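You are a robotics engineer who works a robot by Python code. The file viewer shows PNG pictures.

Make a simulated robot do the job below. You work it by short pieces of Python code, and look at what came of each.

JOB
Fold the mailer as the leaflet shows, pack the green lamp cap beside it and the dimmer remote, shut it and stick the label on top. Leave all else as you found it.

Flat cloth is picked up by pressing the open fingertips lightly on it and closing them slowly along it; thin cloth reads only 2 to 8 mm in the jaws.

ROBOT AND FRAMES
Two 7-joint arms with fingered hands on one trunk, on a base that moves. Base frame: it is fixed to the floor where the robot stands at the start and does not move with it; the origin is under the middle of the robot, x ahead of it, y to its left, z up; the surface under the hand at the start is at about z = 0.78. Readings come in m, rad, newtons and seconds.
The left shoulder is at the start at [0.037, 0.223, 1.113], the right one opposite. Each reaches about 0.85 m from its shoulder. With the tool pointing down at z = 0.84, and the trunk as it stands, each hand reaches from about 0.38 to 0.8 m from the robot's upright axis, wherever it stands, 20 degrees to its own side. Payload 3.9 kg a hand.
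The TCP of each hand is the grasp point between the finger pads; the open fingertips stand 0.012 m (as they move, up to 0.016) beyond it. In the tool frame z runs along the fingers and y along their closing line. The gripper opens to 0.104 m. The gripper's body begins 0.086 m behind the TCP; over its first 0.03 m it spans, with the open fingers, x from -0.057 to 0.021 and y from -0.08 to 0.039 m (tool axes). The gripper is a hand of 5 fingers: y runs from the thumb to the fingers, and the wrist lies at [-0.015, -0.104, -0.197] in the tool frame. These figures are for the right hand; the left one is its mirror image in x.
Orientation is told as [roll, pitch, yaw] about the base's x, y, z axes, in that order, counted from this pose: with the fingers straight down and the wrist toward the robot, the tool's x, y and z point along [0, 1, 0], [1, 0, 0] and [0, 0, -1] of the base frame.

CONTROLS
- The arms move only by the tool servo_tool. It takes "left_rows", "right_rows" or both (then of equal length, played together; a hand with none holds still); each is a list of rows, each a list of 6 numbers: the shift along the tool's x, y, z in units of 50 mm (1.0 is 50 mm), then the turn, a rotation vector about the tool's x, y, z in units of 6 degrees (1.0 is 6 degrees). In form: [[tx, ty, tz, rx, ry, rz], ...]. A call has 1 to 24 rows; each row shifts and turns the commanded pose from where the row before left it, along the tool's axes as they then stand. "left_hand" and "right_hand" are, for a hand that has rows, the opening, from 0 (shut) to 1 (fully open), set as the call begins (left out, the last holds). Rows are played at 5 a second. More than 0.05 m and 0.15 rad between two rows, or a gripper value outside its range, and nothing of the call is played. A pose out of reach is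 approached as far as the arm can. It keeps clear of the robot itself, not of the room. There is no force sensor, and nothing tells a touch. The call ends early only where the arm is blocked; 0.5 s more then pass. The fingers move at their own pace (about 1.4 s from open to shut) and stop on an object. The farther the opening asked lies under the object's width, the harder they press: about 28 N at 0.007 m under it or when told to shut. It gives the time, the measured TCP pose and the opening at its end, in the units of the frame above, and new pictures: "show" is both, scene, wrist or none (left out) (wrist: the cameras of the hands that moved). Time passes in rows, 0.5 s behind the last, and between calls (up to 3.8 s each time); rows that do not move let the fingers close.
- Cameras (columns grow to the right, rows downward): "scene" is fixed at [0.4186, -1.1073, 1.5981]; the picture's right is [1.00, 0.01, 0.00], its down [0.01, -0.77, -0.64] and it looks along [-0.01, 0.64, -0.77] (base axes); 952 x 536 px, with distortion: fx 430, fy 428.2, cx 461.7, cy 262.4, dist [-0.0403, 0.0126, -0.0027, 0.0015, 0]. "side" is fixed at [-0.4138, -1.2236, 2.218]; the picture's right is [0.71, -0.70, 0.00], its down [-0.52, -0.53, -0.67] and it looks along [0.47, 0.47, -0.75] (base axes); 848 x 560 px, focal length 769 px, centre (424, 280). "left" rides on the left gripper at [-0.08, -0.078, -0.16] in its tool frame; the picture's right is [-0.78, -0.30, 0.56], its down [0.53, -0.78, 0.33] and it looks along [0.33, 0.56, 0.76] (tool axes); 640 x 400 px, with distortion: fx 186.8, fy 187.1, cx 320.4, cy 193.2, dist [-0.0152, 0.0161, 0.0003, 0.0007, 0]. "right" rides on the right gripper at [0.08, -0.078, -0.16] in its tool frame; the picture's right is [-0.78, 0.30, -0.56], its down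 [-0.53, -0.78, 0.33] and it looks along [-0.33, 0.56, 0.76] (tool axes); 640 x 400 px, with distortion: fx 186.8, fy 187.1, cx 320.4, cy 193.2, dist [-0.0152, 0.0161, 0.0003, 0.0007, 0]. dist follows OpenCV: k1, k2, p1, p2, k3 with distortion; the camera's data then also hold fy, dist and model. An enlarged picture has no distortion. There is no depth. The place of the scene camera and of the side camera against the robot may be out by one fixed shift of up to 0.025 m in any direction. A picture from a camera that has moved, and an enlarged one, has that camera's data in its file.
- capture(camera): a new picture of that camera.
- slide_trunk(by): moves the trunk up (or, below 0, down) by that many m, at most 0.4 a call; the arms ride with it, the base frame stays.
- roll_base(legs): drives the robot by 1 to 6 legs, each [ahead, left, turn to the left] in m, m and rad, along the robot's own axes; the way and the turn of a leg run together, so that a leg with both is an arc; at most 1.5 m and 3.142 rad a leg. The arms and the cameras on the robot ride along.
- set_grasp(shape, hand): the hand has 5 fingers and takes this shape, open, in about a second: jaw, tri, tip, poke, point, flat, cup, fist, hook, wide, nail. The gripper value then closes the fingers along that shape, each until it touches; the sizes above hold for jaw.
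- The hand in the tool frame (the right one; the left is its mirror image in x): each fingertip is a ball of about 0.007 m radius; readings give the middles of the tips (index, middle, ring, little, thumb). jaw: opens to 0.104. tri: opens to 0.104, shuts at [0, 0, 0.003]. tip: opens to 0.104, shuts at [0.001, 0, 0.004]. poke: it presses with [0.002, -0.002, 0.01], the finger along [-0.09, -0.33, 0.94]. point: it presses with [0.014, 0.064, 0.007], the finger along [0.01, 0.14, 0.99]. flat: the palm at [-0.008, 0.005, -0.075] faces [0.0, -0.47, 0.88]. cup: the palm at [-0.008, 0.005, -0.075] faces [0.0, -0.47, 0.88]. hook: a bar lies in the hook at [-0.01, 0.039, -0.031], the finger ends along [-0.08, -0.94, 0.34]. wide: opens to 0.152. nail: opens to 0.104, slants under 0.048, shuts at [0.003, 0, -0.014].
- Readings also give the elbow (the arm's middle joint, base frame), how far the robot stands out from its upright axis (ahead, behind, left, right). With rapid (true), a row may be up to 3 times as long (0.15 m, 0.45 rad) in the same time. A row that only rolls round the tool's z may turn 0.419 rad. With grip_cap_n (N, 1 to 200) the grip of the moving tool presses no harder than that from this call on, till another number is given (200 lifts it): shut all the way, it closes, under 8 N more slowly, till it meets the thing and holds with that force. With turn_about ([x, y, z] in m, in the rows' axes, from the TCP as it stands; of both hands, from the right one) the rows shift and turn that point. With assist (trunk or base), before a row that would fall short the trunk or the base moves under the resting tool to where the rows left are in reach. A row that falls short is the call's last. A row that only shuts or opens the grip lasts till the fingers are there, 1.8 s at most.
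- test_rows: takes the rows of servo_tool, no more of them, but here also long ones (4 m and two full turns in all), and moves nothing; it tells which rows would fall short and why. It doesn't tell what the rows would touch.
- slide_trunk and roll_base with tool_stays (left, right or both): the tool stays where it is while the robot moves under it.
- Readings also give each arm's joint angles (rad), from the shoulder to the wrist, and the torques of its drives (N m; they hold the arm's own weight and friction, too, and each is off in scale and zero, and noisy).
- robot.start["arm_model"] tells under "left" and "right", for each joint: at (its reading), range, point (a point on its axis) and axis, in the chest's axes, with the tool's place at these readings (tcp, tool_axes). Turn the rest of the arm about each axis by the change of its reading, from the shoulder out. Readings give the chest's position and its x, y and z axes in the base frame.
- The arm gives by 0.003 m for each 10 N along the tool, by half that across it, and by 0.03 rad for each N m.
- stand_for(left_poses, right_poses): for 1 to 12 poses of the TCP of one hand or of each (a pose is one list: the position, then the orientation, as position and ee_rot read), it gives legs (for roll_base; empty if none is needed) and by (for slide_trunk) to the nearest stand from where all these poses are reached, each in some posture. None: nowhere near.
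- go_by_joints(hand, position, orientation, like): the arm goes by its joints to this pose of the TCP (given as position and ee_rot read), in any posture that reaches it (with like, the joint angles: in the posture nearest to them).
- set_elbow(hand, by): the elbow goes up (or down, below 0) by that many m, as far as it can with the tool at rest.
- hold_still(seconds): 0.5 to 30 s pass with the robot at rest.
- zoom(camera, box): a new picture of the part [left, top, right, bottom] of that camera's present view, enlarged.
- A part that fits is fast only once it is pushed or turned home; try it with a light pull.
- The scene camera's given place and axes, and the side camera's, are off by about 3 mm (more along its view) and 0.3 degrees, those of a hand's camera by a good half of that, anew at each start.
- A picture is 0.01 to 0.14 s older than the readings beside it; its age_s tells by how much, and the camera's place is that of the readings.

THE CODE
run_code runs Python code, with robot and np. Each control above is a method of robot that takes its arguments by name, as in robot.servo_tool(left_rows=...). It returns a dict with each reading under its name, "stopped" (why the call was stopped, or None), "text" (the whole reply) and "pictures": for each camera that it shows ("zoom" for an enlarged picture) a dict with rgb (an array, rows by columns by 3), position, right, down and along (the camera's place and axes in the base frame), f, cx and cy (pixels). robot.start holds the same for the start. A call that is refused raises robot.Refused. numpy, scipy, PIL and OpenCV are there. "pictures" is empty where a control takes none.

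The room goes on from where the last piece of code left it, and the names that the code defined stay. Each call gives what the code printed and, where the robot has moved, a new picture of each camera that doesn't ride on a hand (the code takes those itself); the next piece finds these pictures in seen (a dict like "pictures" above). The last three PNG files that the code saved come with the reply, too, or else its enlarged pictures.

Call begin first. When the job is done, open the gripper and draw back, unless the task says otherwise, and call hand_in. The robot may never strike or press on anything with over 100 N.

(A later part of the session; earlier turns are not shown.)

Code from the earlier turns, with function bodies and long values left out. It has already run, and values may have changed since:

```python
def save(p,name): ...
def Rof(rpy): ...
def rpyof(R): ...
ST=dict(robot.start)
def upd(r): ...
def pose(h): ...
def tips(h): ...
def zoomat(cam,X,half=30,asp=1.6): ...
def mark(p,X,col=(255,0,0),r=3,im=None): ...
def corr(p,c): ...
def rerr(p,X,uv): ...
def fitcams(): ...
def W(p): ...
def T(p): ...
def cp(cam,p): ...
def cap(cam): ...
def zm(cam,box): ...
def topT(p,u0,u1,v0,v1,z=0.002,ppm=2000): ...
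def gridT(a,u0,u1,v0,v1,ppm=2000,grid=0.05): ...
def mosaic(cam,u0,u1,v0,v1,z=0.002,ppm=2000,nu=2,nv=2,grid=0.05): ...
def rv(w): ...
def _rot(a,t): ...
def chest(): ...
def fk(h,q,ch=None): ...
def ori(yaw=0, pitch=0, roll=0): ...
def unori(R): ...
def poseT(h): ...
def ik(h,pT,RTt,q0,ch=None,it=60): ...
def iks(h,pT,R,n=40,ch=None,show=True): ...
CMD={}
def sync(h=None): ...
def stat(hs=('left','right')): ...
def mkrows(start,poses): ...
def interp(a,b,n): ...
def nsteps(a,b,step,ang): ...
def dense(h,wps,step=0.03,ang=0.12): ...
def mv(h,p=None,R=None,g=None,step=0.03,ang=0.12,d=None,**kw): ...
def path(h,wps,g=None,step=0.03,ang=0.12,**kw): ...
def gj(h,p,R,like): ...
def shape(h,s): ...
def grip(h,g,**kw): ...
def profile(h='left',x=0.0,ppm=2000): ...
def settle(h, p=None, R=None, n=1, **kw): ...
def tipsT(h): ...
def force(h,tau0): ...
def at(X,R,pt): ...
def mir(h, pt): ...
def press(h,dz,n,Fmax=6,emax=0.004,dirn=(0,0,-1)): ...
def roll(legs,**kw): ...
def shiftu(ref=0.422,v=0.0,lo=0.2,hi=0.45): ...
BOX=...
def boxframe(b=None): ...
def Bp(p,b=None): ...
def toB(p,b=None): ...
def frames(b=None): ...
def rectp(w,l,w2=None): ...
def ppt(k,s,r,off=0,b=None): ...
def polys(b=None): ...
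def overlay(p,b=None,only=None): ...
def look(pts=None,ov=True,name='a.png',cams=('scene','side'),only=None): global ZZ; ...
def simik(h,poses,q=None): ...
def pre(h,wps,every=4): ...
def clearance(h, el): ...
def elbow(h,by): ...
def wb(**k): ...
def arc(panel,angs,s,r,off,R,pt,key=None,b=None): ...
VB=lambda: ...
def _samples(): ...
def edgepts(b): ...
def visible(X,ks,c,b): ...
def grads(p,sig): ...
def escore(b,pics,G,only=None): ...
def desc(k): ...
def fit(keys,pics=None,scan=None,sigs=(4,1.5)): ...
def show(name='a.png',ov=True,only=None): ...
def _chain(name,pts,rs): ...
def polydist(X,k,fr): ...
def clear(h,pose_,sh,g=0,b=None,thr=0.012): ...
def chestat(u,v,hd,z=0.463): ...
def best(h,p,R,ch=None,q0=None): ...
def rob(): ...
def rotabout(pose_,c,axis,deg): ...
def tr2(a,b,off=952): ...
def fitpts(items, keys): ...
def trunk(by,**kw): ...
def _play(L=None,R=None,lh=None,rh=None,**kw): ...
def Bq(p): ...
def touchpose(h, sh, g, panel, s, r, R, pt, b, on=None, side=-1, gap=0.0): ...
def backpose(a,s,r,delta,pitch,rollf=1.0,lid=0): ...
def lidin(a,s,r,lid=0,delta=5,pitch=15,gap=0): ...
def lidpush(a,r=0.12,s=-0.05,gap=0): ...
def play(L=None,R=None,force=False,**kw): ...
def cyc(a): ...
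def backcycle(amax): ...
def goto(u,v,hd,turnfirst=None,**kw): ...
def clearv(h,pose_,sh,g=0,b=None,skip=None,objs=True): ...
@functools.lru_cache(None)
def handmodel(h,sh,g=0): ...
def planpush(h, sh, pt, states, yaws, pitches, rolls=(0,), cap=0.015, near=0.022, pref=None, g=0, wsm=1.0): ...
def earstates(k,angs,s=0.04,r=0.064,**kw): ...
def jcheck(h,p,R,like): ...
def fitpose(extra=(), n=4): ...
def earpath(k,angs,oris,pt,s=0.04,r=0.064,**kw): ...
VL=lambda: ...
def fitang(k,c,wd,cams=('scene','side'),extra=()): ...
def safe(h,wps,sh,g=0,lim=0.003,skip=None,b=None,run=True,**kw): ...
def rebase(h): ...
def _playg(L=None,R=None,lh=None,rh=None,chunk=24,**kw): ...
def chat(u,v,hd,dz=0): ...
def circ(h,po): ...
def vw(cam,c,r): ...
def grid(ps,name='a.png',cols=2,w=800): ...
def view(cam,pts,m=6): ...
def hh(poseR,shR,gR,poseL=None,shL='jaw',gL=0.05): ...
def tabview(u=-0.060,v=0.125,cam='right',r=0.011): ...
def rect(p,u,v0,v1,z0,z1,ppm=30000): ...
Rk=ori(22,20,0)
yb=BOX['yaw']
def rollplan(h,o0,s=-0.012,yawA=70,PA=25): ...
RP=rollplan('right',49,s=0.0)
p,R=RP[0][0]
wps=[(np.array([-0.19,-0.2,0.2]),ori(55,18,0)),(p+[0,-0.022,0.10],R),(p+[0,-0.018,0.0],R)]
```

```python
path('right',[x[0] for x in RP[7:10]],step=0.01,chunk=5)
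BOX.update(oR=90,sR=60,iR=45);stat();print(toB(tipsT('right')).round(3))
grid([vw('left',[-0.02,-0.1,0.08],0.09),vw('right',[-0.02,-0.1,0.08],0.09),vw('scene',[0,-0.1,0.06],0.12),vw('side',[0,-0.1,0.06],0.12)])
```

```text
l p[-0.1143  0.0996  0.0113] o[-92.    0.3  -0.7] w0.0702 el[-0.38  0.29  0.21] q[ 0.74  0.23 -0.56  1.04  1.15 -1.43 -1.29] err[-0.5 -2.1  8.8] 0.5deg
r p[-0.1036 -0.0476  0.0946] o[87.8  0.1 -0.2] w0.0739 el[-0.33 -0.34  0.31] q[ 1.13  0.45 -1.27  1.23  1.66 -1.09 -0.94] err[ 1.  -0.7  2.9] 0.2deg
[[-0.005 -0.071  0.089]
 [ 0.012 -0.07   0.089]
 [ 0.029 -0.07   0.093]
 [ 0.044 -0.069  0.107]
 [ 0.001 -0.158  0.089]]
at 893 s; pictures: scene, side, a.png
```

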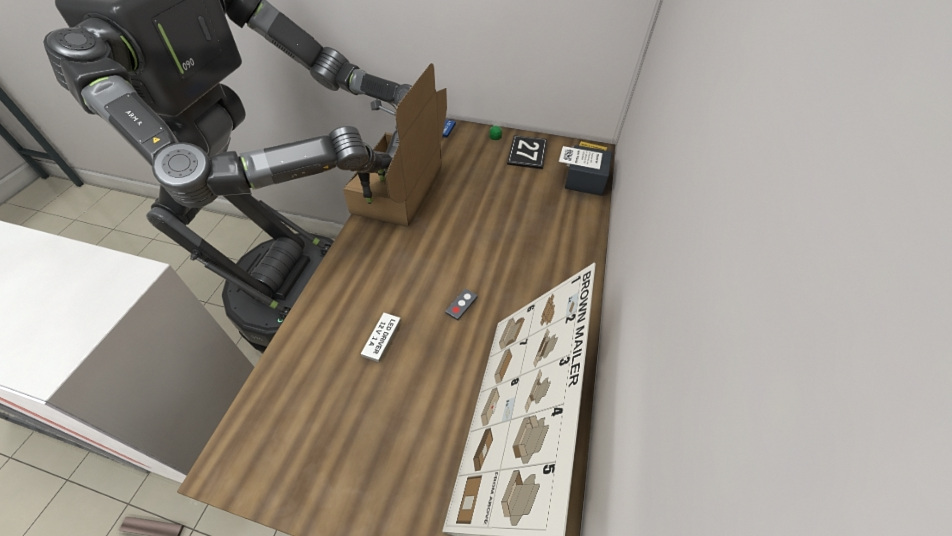

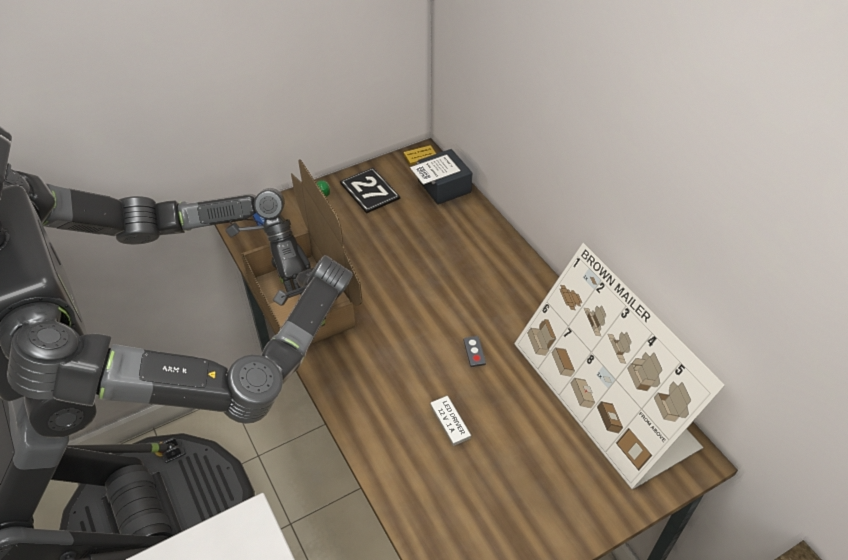

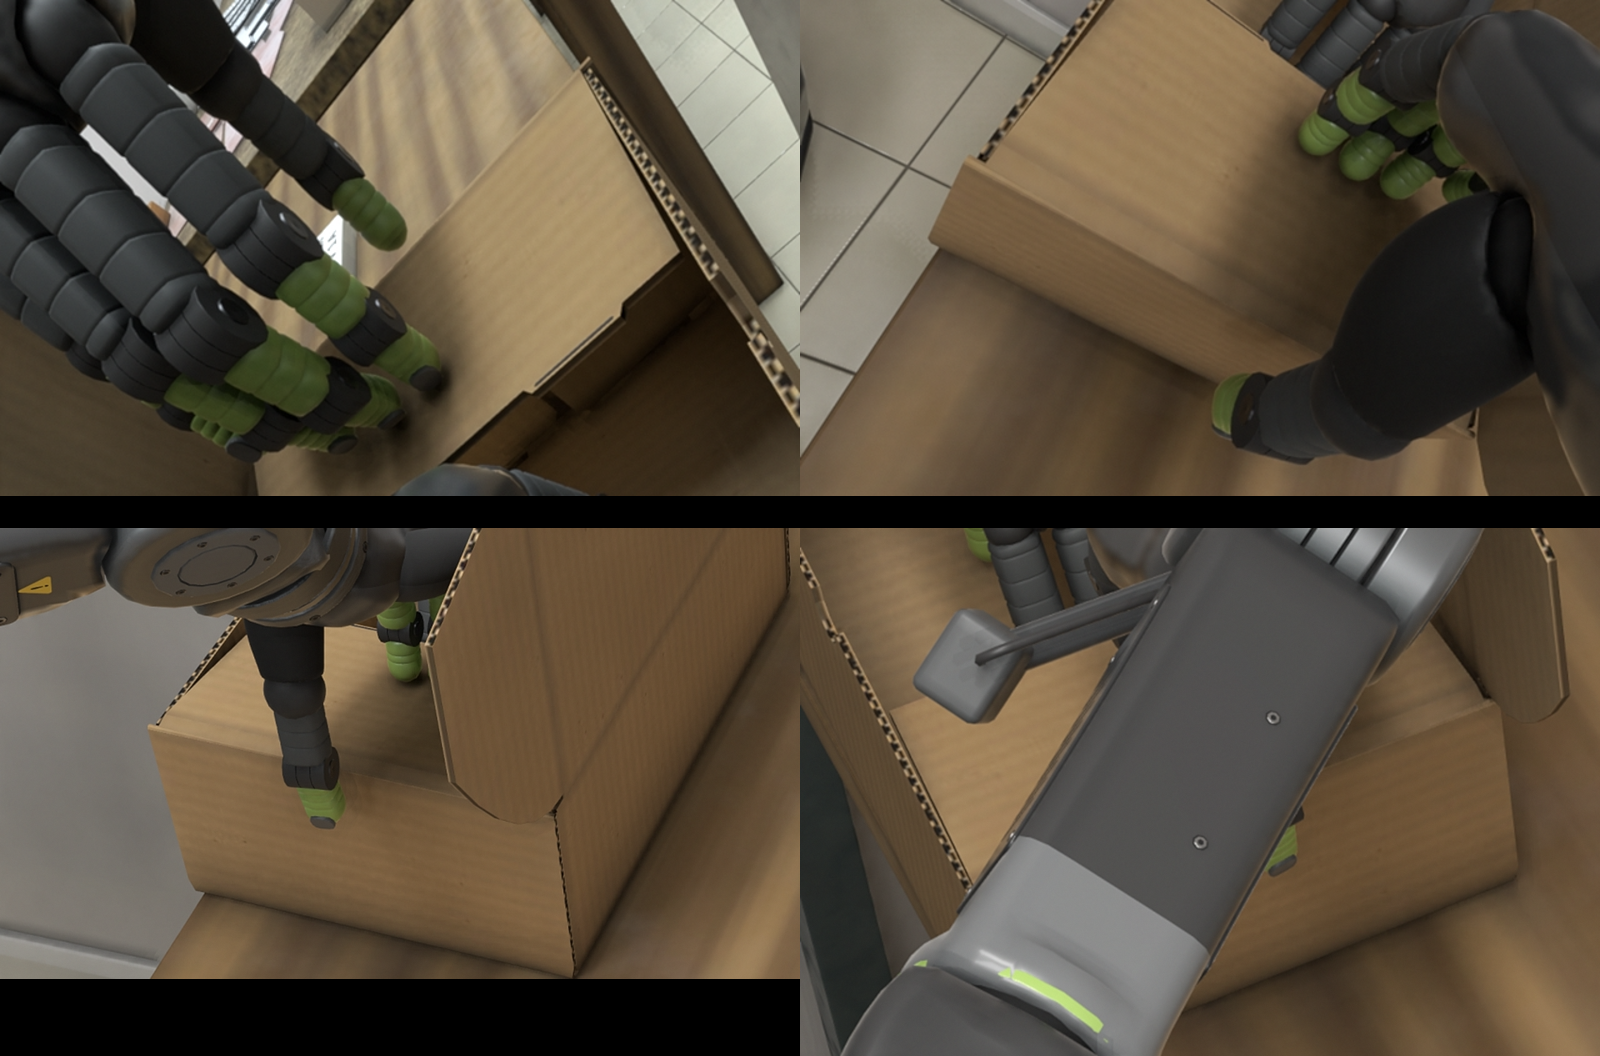

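```python
ims=[]
for po,g,b,lab in RP[10:16]:
    mv('right',po[0]+[0,-0.001,0],po[1],g=g+0.012,step=0.005,grip_cap_n=18)
    print(lab,g,round(ST['right_width'],4),toB(tipsT('right'))[[1,4]].round(4).tolist(),((poseT('right')[0]-CMD['right'][0])*1000).round(1))
    if lab[1]>=168: ims.append(vw('left',[-0.046,-0.122,0.003],0.03))
mv('right',d=[0,-0.001,-0.002],g=0.04);mv('right');print(round(ST['right_width'],4),toB(tipsT('right'))[[1,4]].round(4).tolist())
ims+=[vw('left',[-0.046,-0.122,0.003],0.03),vw('right',[-0.075,-0.128,0.088],0.02)]
BOX.update(oR=90,sR=75,iR=105);grid(ims);stat()
```

```text
(90, 120) 0.526 0.05 [[0.0112, -0.0762, 0.0714], [-0.0003, -0.1406, 0.0716]] [-0.1 -2.3  1.2]
(90, 132) 0.49 0.0522 [[0.0101, -0.0752, 0.0566], [-0.0005, -0.1414, 0.0578]] [-0.6  0.8  1. ]
(90, 144) 0.425 0.0403 [[0.0111, -0.0845, 0.0443], [0.001, -0.1398, 0.0451]] [0.3 0.  0.3]
(90, 156) 0.334 0.0343 [[0.0113, -0.0933, 0.0332], [0.0005, -0.141, 0.0348]] [ 0.3 -1.4  1.1]
(90, 168) 0.218 0.0292 [[0.0127, -0.103, 0.0308], [0.0011, -0.1398, 0.0327]] [ 0.9 -1.   6. ]
(90, 180) 0.082 0.0289 [[0.0128, -0.1053, 0.032], [0.0006, -0.1415, 0.0334]] [ 1.2  3.  13.9]
0.0289 [[0.0129, -0.1053, 0.0317], [0.0007, -0.1415, 0.0329]]
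l p[-0.1146  0.1     0.0098] o[-92.    0.3  -0.6] w0.0705 el[-0.38  0.29  0.21] q[ 0.74  0.23 -0.56  1.03  1.15 -1.42 -1.3 ] err[-0.9 -1.7  7.3] 0.6deg
r p[-0.1038 -0.0591  0.0356] o[88.   0.9 -0.7] w0.0289 el[-0.34 -0.33  0.29] q[ 1.04  0.42 -1.27  1.1   1.69 -1.02 -1.11] err[ 1.3  3.9 15.5] 1.1deg
at 900 s; pictures: scene, side, a.png
```

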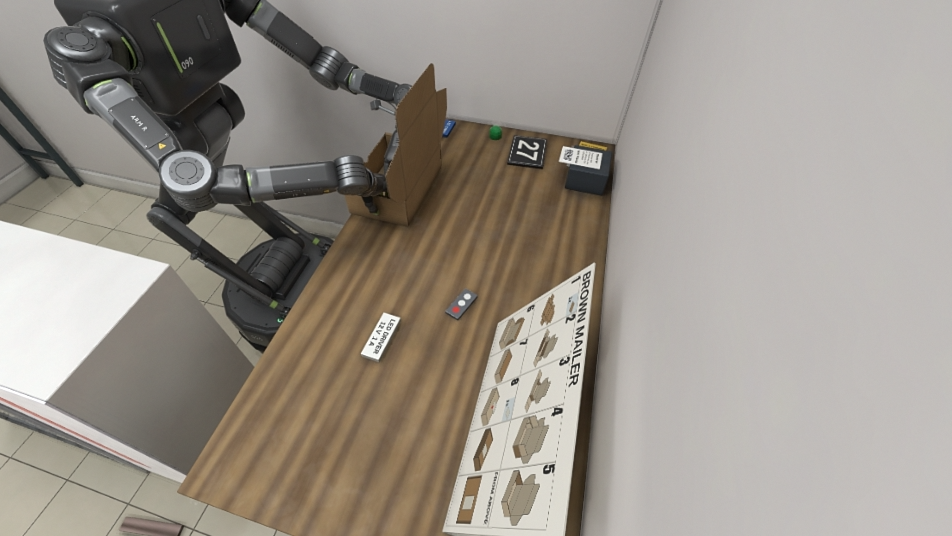

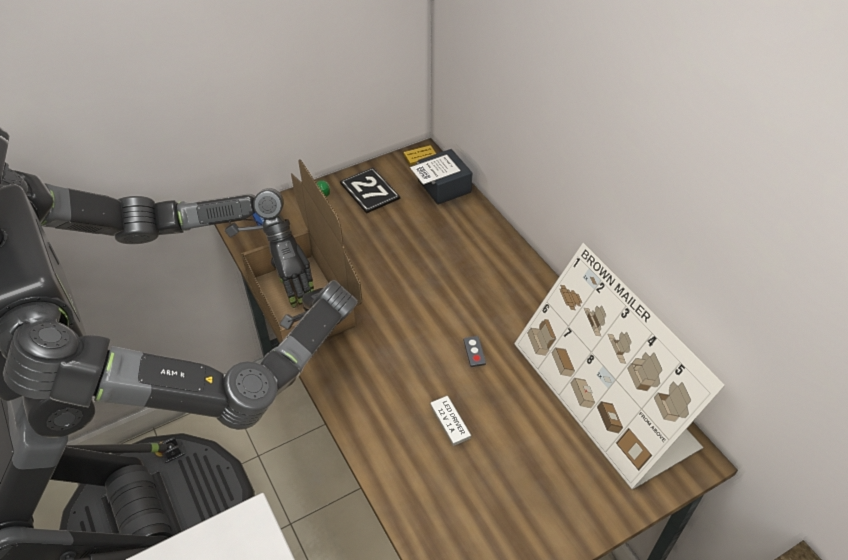

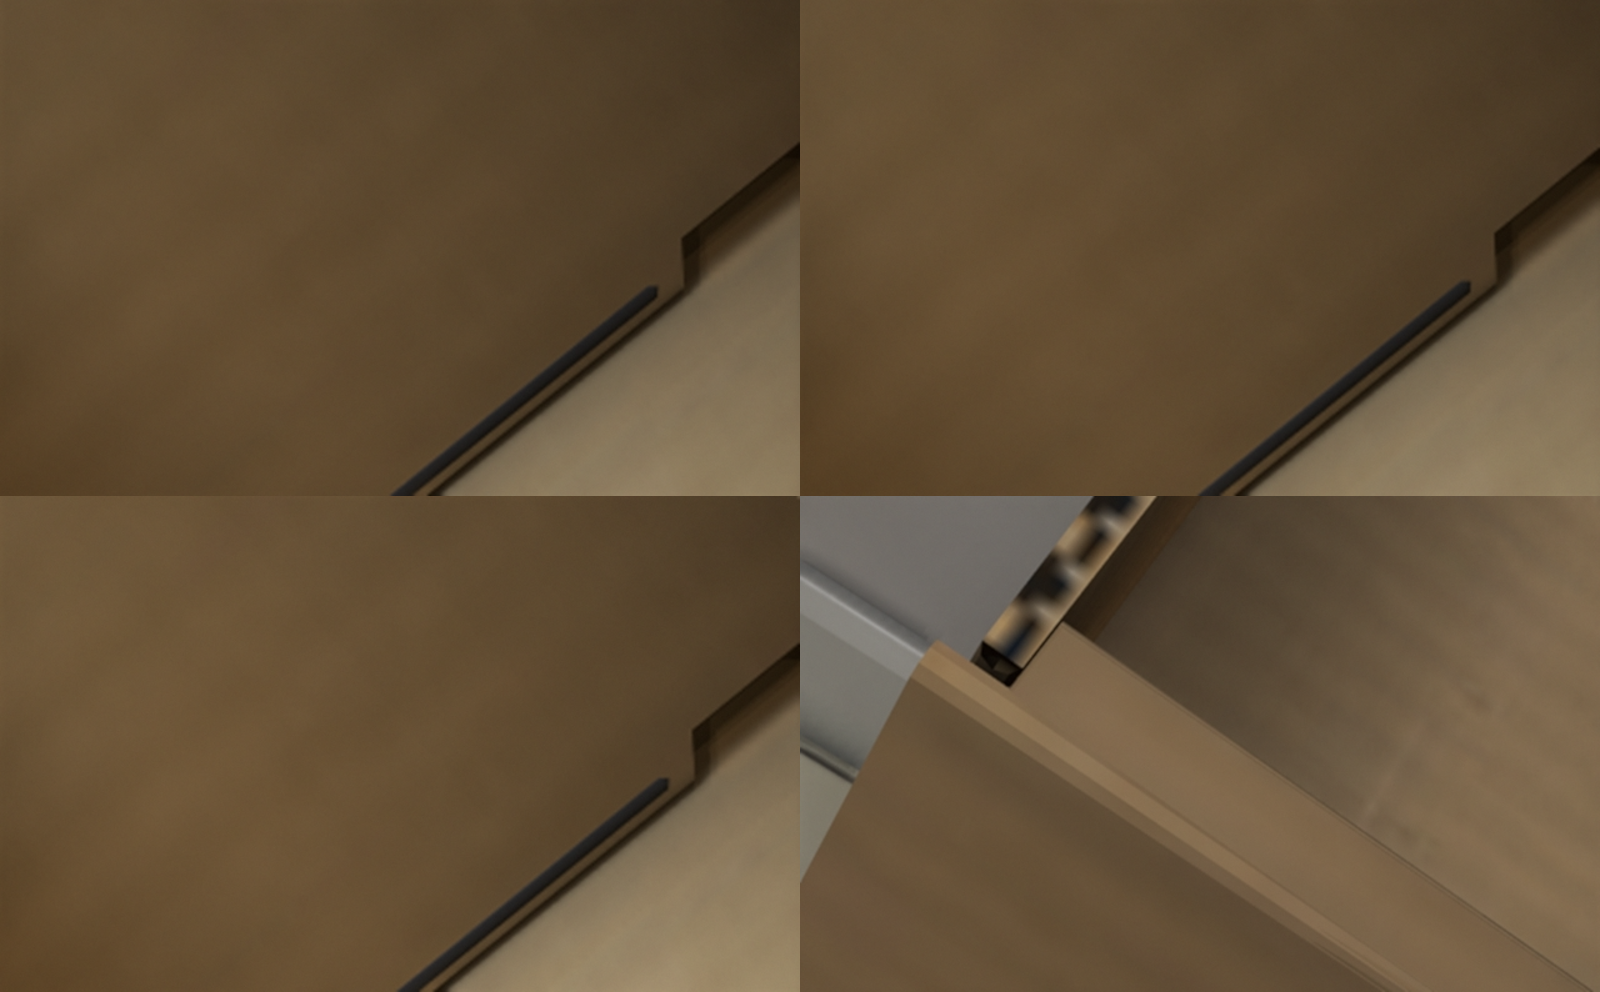

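```python
ims=[]
for dz in(0.008,0.005,0.003):
    mv('right',d=[0,0,dz],step=0.003)
    print(round(ST['right_width'],4),toB(tipsT('right'))[[0,1,4]].round(4).tolist(),((poseT('right')[0]-CMD['right'][0])*1000).round(1))
    ims.append(vw('left',[-0.046,-0.12,0.003],0.035))
    if ST['right_width']<0.016: break
grid(ims)
```

```text
0.0282 [[-0.0055, -0.1067, 0.0315], [0.012, -0.1062, 0.0313], [0.0005, -0.1404, 0.0324]] [0.4 3.1 7.2]
0.0273 [[-0.0047, -0.1063, 0.03], [0.0123, -0.1056, 0.0306], [0.0009, -0.1406, 0.0318]] [0.8 2.9 1.6]
0.0257 [[-0.0057, -0.1062, 0.0295], [0.012, -0.1058, 0.0312], [0.0006, -0.1408, 0.0324]] [ 0.4  2.7 -0.8]
at 902 s; pictures: scene, side, a.png
```

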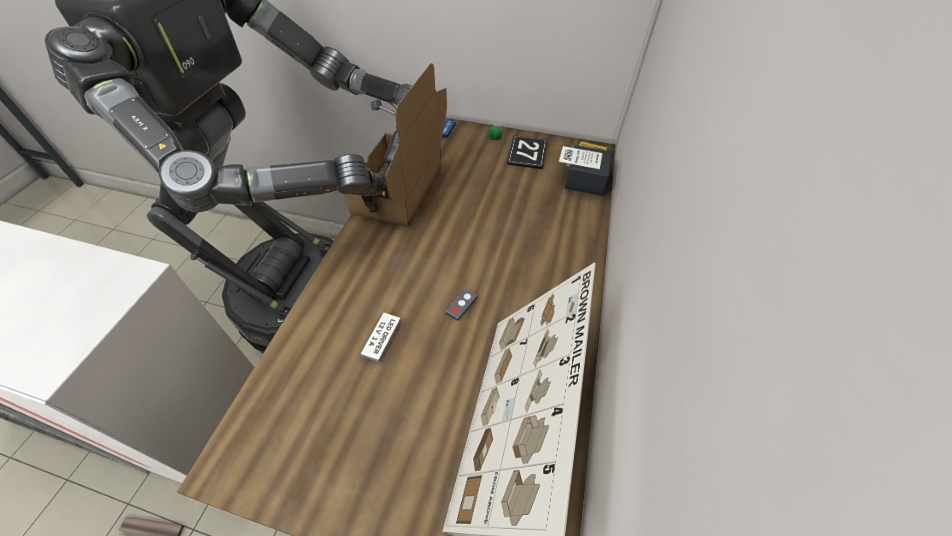

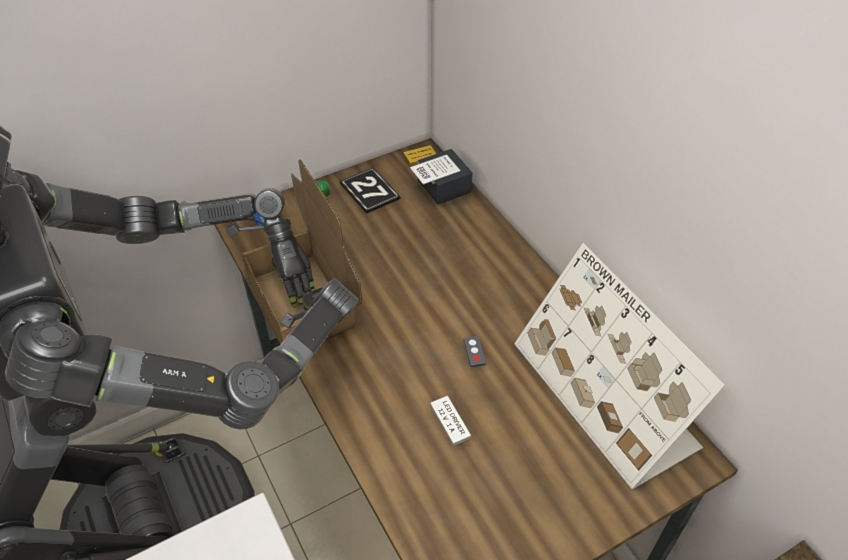

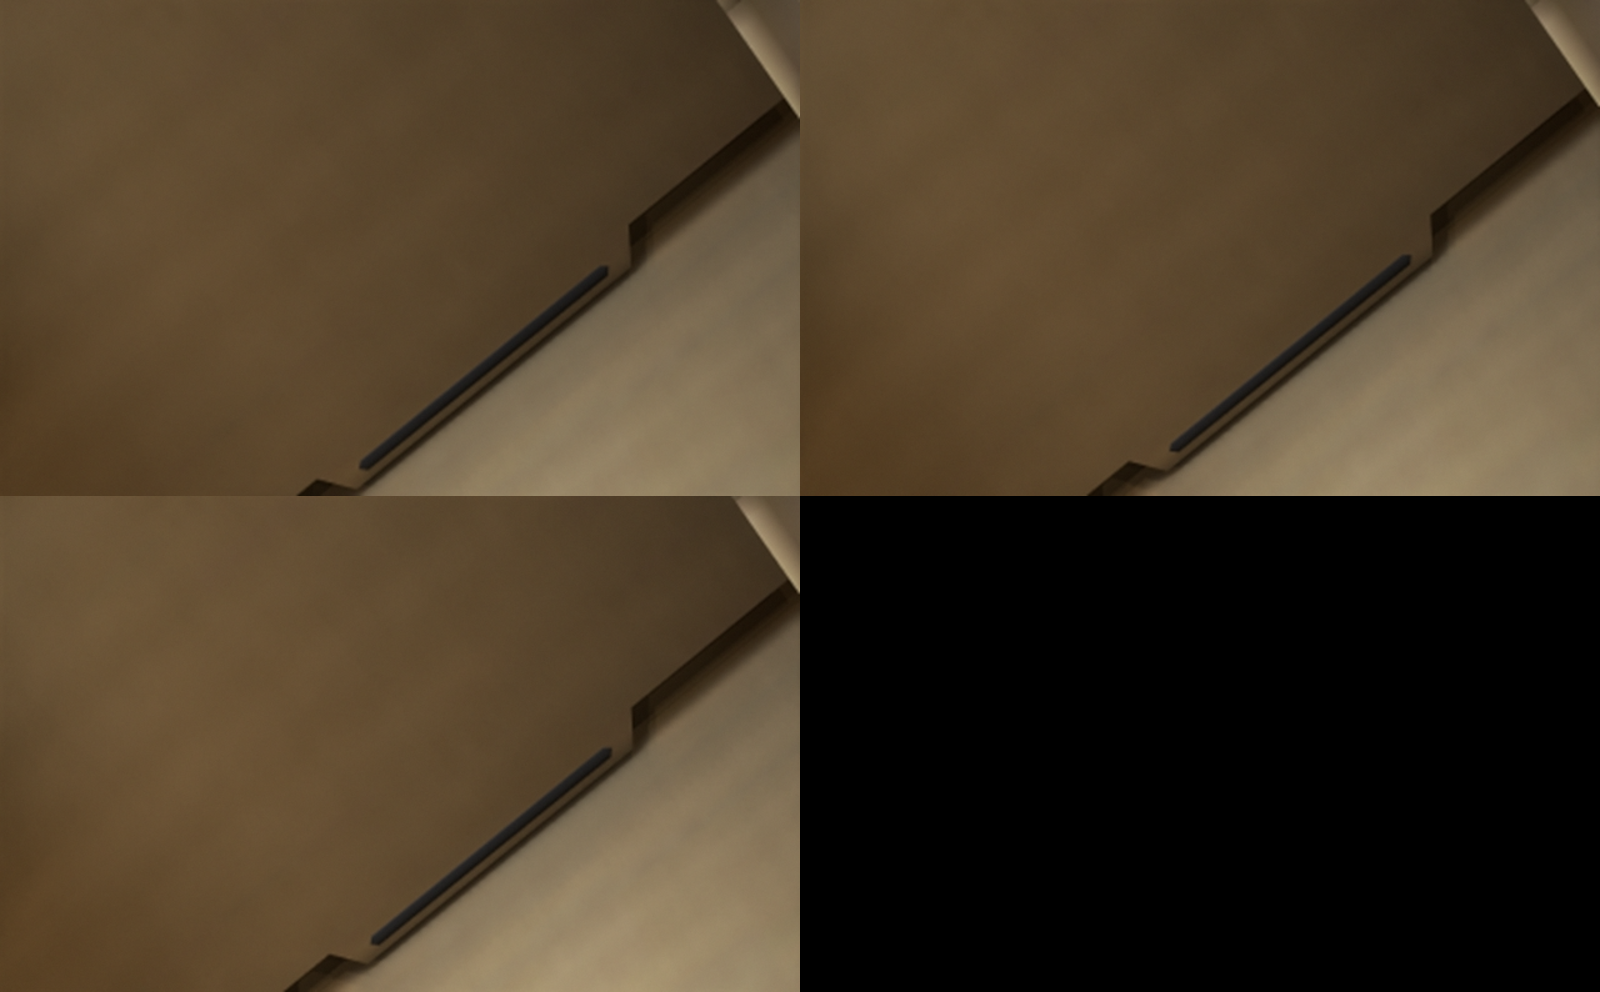

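```python
ims=[]
mv('right',d=[0,0,0.001],g=0,grip_cap_n=28);mv('right')
print(round(ST['right_width'],4),toB(tipsT('right'))[[0,1,2,3,4]].round(4).tolist(),((poseT('right')[0]-CMD['right'][0])*1000).round(1))
ims+=[vw('left',[-0.046,-0.12,0.003],0.035),vw('left',[0,-0.12,0.04],0.09)]
grid(ims)
```

```text
0.0149 [[-0.0048, -0.1186, 0.0318], [0.0102, -0.1178, 0.0319], [0.0298, -0.1171, 0.0347], [0.0434, -0.1171, 0.046], [0.0004, -0.1377, 0.0341]] [ 0.8 -1.4 -1.5]
at 904 s; pictures: scene, side, a.png
```

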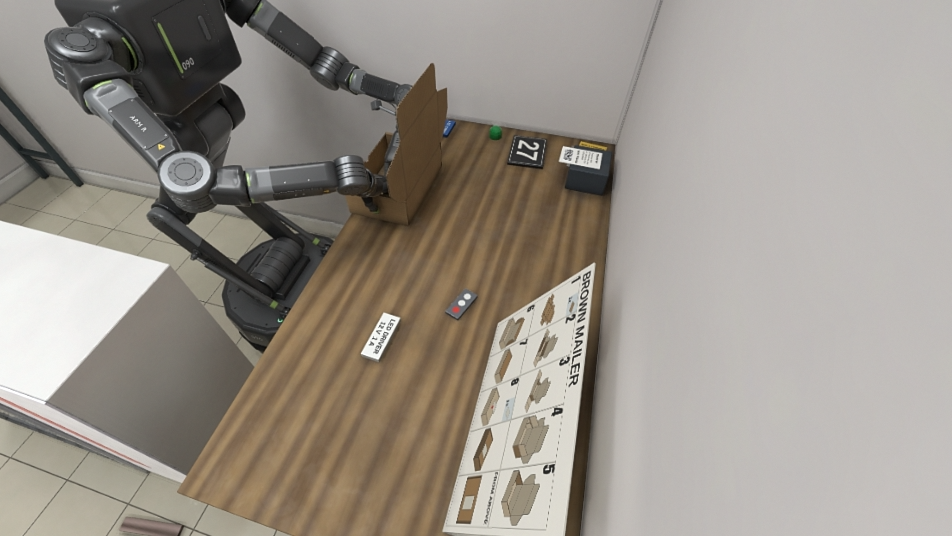

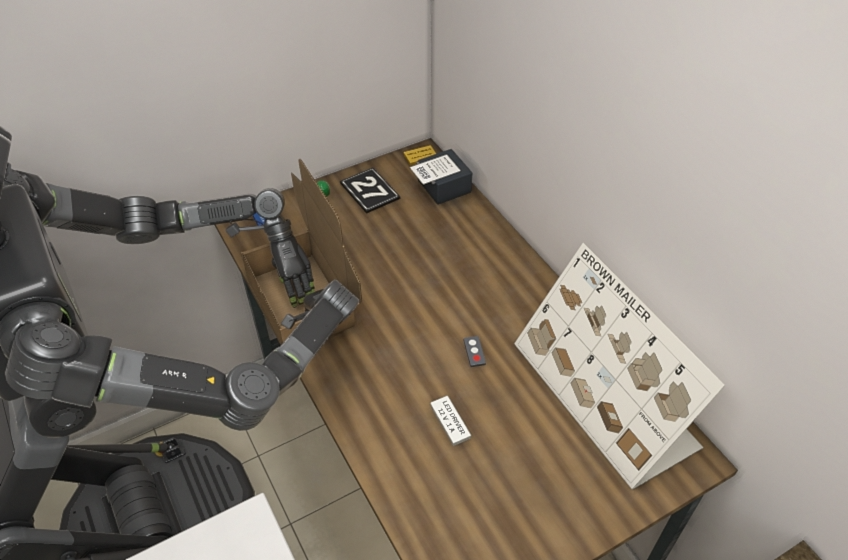

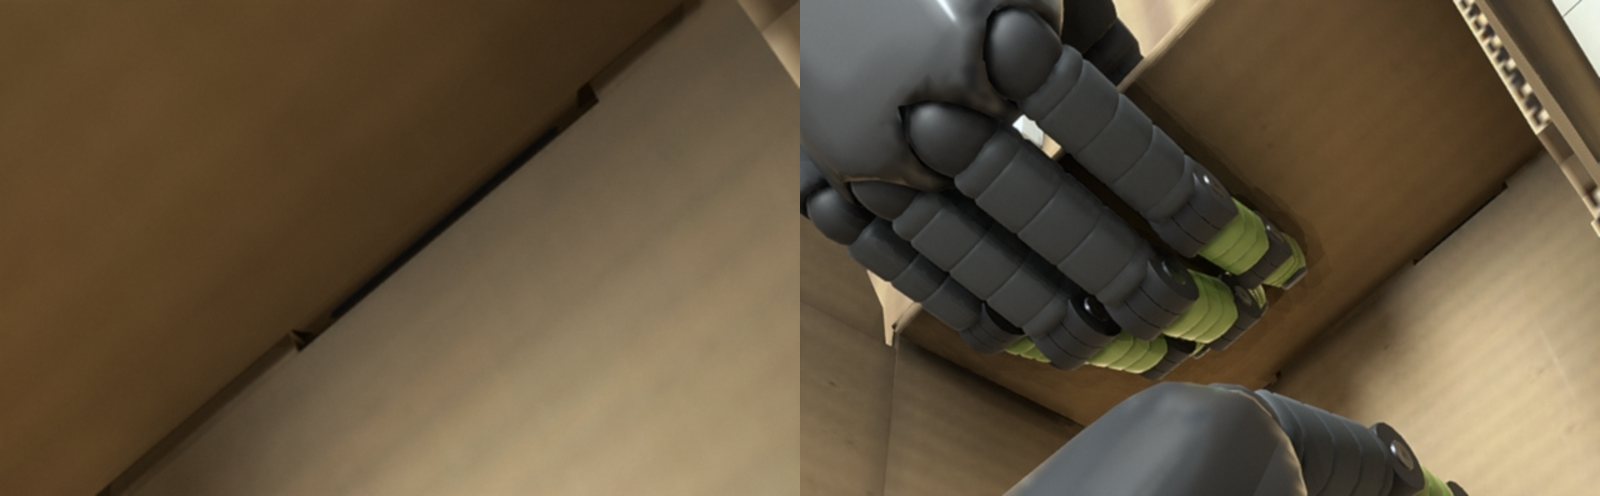

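```python
ims=[]
mv('right',d=[0,0,-0.008],step=0.003);ims.append(vw('left',[-0.046,-0.12,0.003],0.035))
print(round(ST['right_width'],4),toB(tipsT('right'))[[0,1,4]].round(4).tolist(),((poseT('right')[0]-CMD['right'][0])*1000).round(1))
for g in(0.07,0.11,0.2):
    mv('right',g=g);mv('right')
    print(round(ST['right_width'],4),toB(tipsT('right'))[[0,1,4]].round(4).tolist(),((poseT('right')[0]-CMD['right'][0])*1000).round(1))
    ims.append(vw('left',[-0.046,-0.12,0.003],0.035))
grid(ims)
```

```text
0.011 [[-0.0055, -0.1186, 0.0318], [0.0105, -0.1169, 0.0304], [-0.0004, -0.1362, 0.0337]] [ 0.4 -0.3  6.9]
0.012 [[-0.0031, -0.1184, 0.0319], [0.0124, -0.1177, 0.0324], [0.001, -0.1373, 0.0337]] [ 1.3 -0.   7.2]
0.0135 [[-0.0043, -0.1181, 0.0256], [0.0112, -0.1175, 0.0254], [0.0006, -0.1393, 0.0277]] [0.2 0.3 0.9]
0.0223 [[-0.0068, -0.1127, 0.0251], [0.0094, -0.1125, 0.0266], [-0.0008, -0.1483, 0.0258]] [-1.2 -1.1  1.3]
at 910 s; pictures: scene, side, a.png
```

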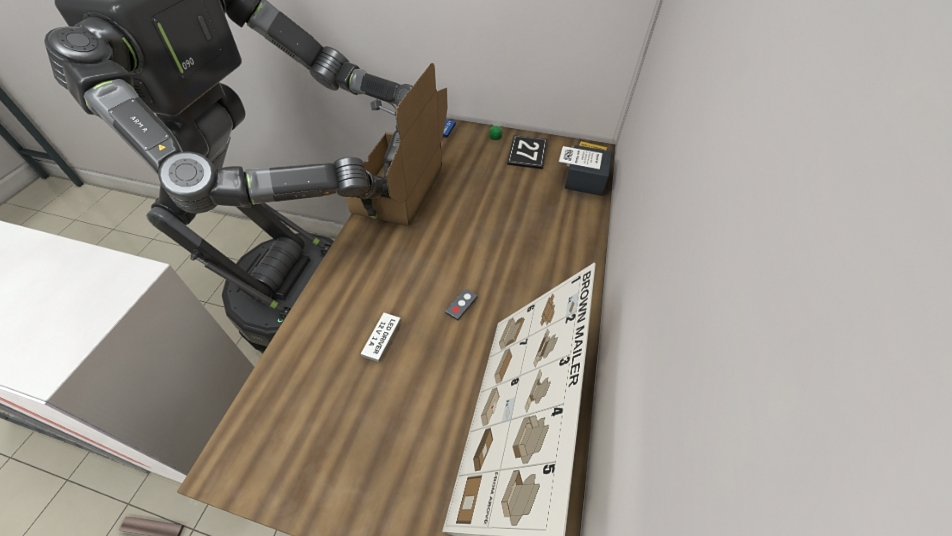

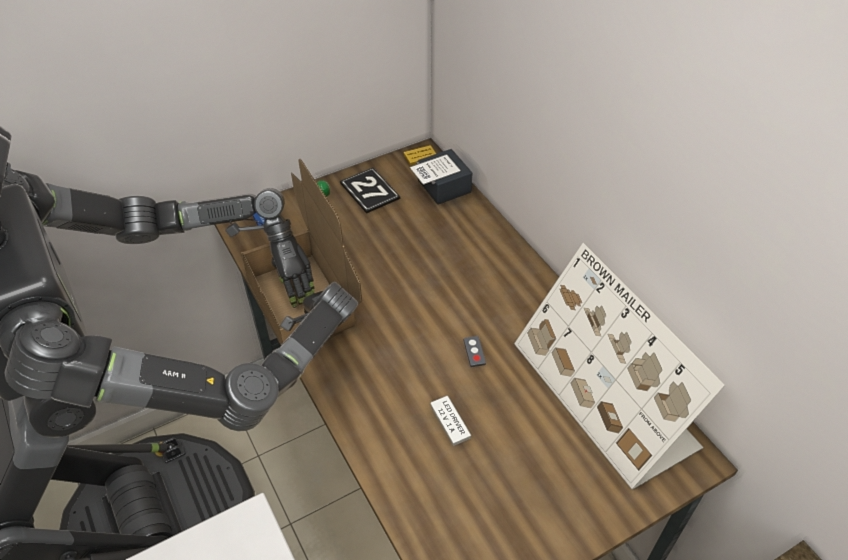

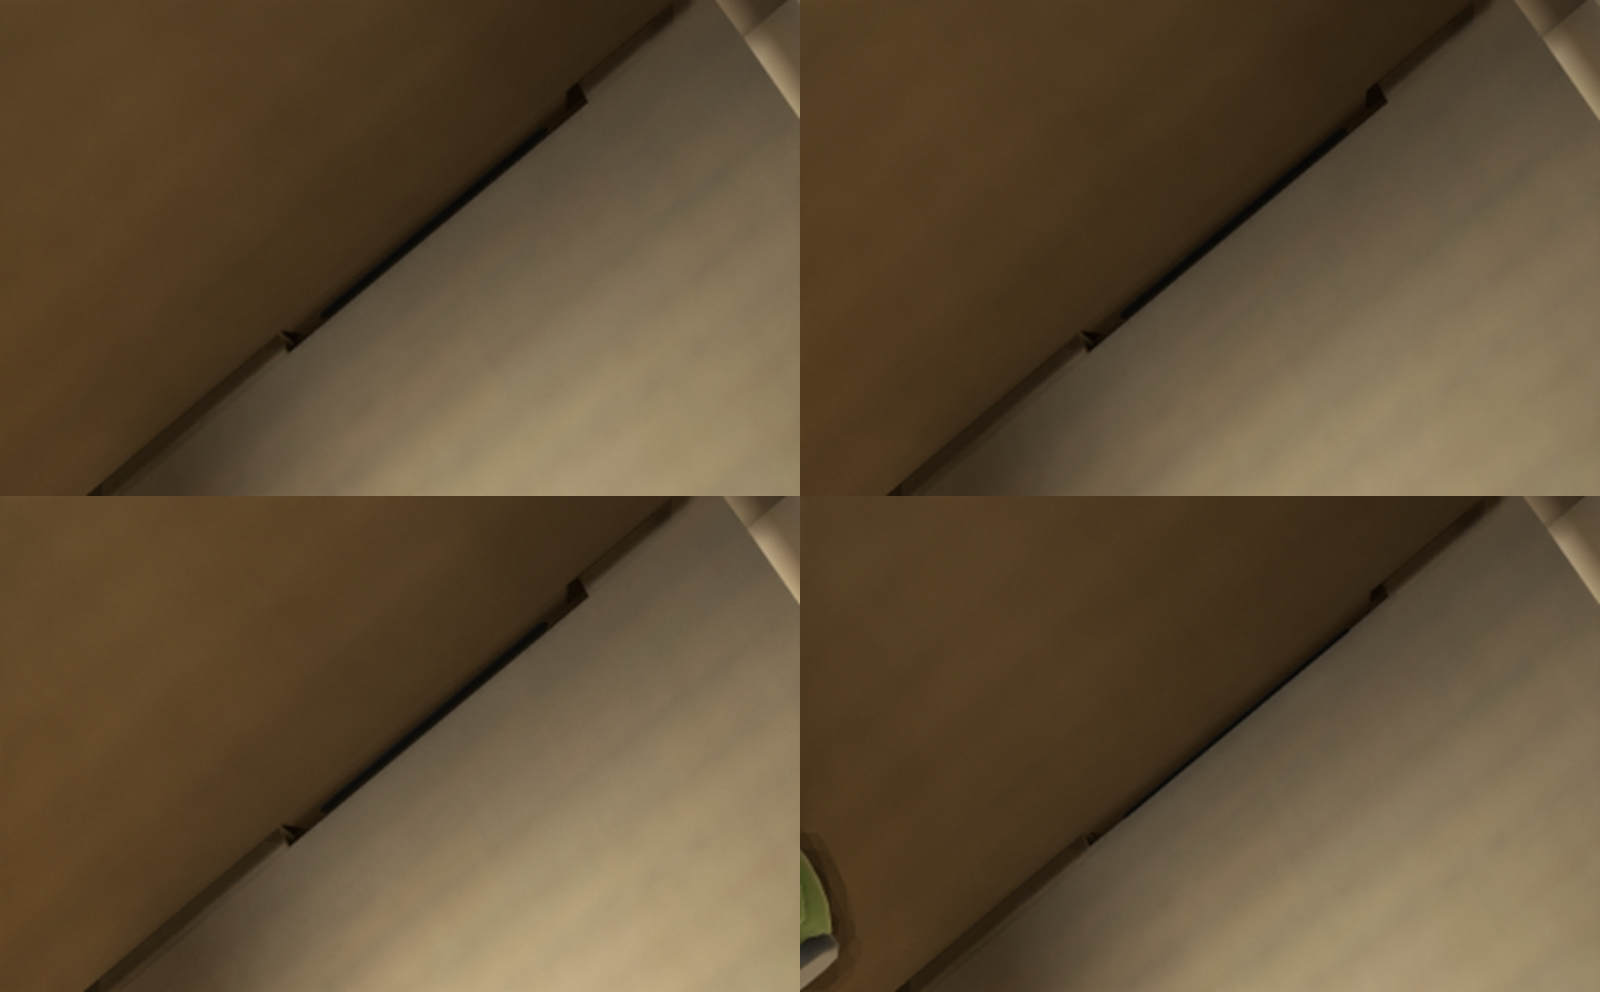

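```python
BOX.update(oR=90,sR=84,iR=96,eFR=90,eBR=90)
mv('right',g=0.35,grip_cap_n=200);mv('right',d=[-0.005,0,0.1],step=0.02)
look();fitpose();
shape('right','poke');PK2=np.array(ST['right_fingertips'])[0];print(PK2)
Rk=ori(80+BOX['yaw'],15,0)
mv('right',*at(Bq([-0.005,-0.1275,0.112]),Rk,PK2),step=0.015);rebase('right')
mv('right',*at(Bq([-0.005,-0.1275,0.1]),Rk,PK2),step=0.005)
tauR=np.array(ST['right_joint torques'])
press('right',0.002,5,Fmax=4,emax=0.003);print(toB(tipsT('right'))[0])
grid([vw('right',[-0.005,-0.128,0.092],0.03),vw('left',[-0.005,-0.128,0.092],0.03),vw('scene',[-0.005,-0.128,0.092],0.03),vw('left',[-0.046,-0.12,0.003],0.035)])
```

```text
pose {'u': -0.0997, 'v': 0.0693, 'yaw': -2.3} 284
[0.002  0.0044 0.004 ]
rebase right [-0.7 -0.6  0.7] [-0.19  0.01  0.09]
[-109.   -63.5  100.7] [ 1.1 -1.5  0.4] [ 0.4  0.3 -0.9] [ 97.5 144.7 151.9 158.5 139. ] [0. 0. 0. 0. 0.]
[-109.   -63.5   98.7] [ 1.2  0.4 -0.6] [ 0.6  0.3 -0.7] [ 94.5 141.7 149.  155.6 136. ] [0. 0. 0. 0. 0.]
[-109.   -63.5   96.7] [1.5 0.4 0.9] [-0.4 -0.3 -2.3] [ 94.  141.2 148.5 155.1 135.5] [0. 0. 0. 0. 0.]
[-109.   -63.5   94.7] [-0.5  0.2  2.6] [ 0.1  1.  -4.5] [ 94.3 140.9 148.1 154.7 135.2] [1.7 0.  0.  0.  0. ]
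[-0.0069 -0.1312  0.0927]
at 920 s; pictures: scene, side, a.png
```

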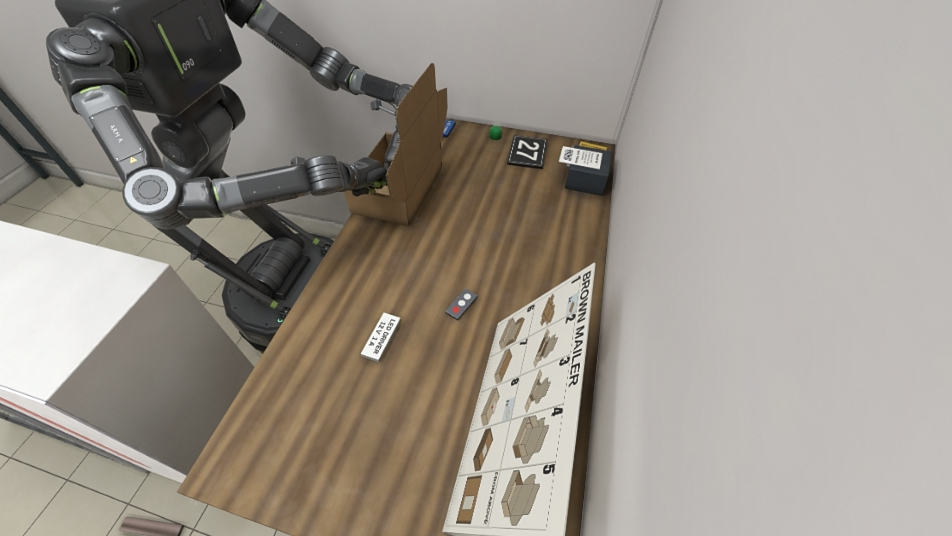

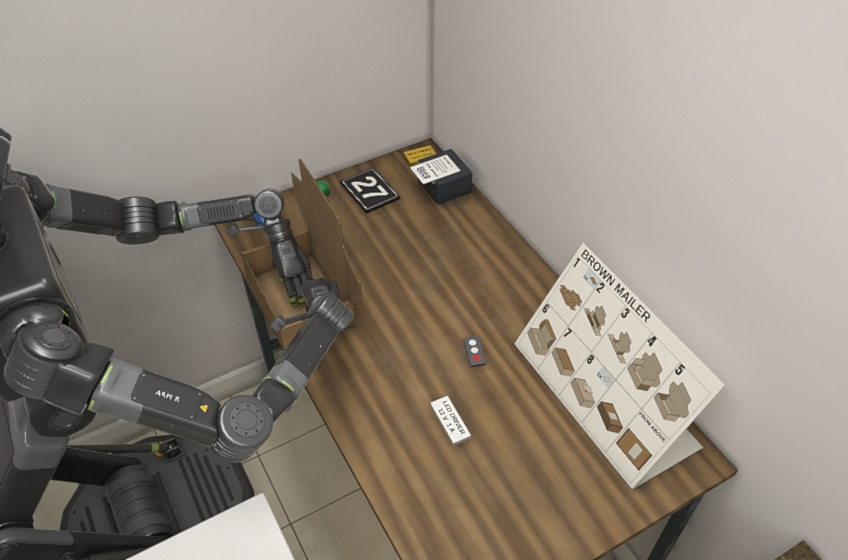

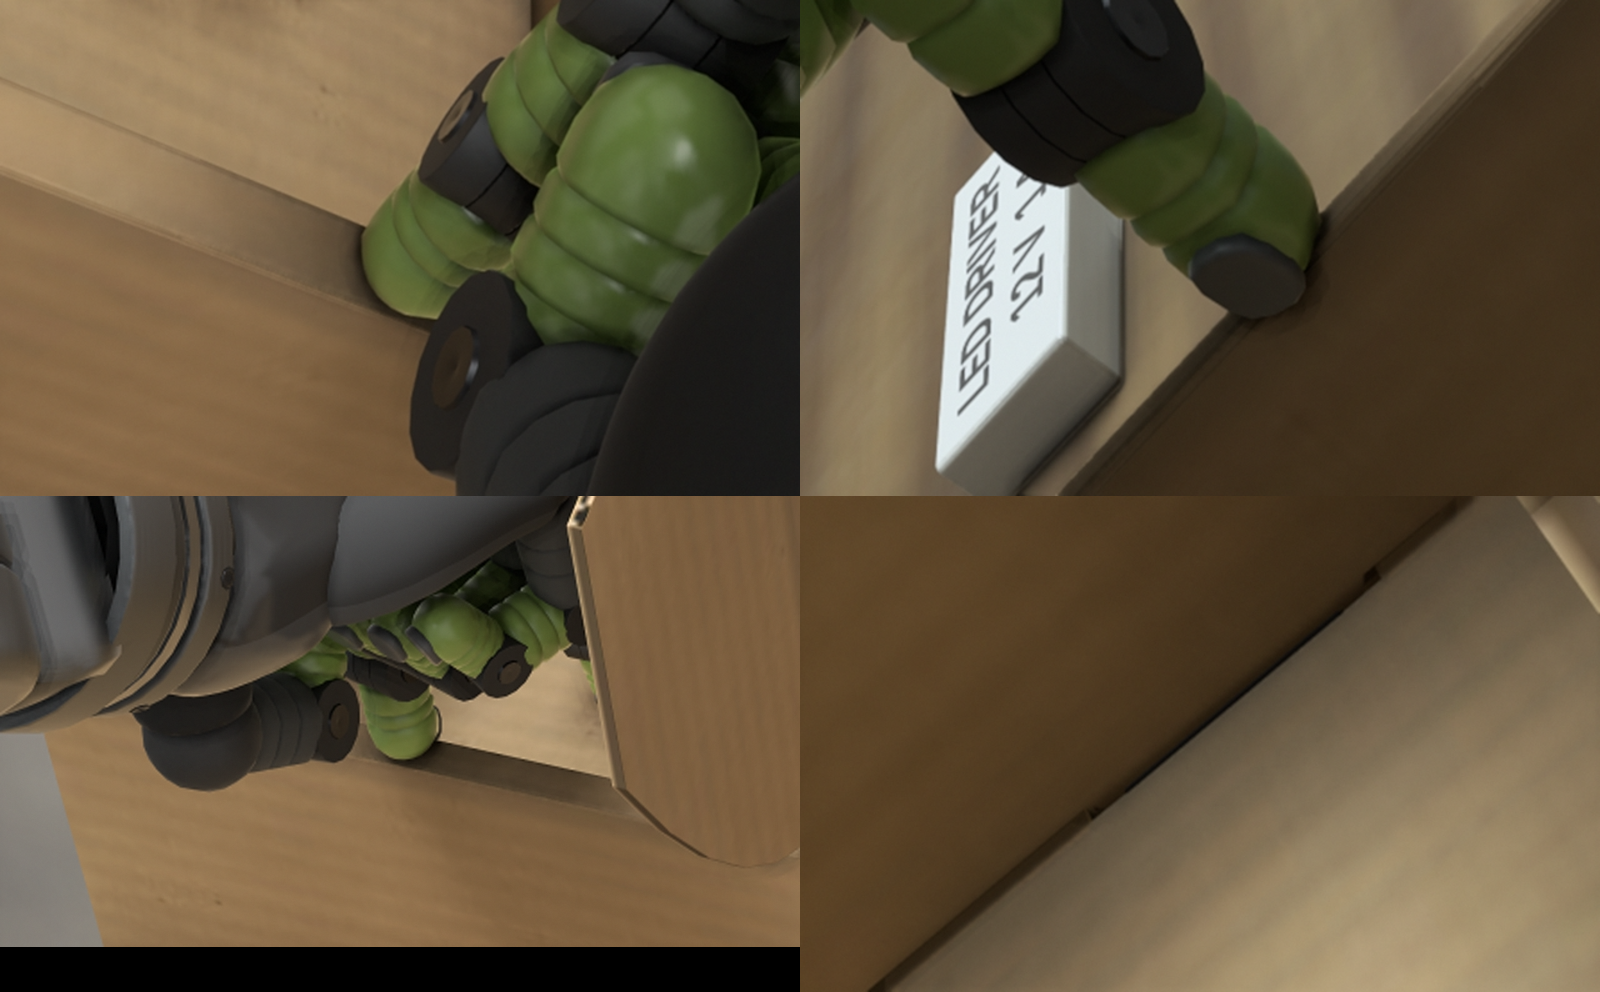

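```python
ims=[]
for k in range(3):
    press('right',0.0025,2,Fmax=99,emax=0.03);print(force('right',tauR).round(1),toB(tipsT('right'))[0].round(4))
    ims.append(vw('left',[-0.046,-0.12,0.003],0.035))
    if abs(force('right',tauR)[2])>22: break
mv('right',d=[0,0,0.03],step=0.005);ims.append(vw('left',[-0.046,-0.12,0.003],0.035))
grid(ims)
```

```text
[-109.   -63.5   92.2] [ 2.4 -0.2  1.7] [ 0.3 -0.3 -3.1] [ 93.5 140.1 147.3 153.9 134.4] [0. 0. 0. 0. 0.]
[-109.   -63.5   89.7] [ 2.6 -0.2  4. ] [-0.3 -1.8 -5.1] [ 93.3 139.8 147.  153.6 134.1] [0. 0. 0. 0. 0.]
[-0.2 -0.8 -9.7] [-0.0043 -0.1313  0.0917]
[-109.   -63.5   87.2] [-0.9 -0.2  1.5] [ 0.6  0.4 -3.4] [ 92.2 138.8 146.  152.6 133.1] [1.2 0.  0.  0.  0. ]
[-109.   -63.5   84.7] [-0.7  0.2  3.5] [ 0.7  0.8 -6.8] [ 91.6 138.3 145.5 152.1 132.6] [0.5 0.  0.  0.  0. ]
[  0.5   0.  -16.4] [-0.0045 -0.1314  0.09  ]
[-109.   -63.5   82.2] [-0.1  1.3  2.1] [ 0.2 -0.2 -2.7] [ 91.2 137.8 145.1 151.7 132.1] [0. 0. 0. 0. 0.]
[-109.   -63.5   79.7] [-0.1  1.4  4.1] [-1.2 -1.4 -4.8] [ 90.7 137.4 144.6 151.3 131.6] [0. 0. 0. 0. 0.]
[ -0.7  -1.4 -21.1] [-0.0046 -0.1299  0.0891]
at 925 s; pictures: scene, side, a.png
```

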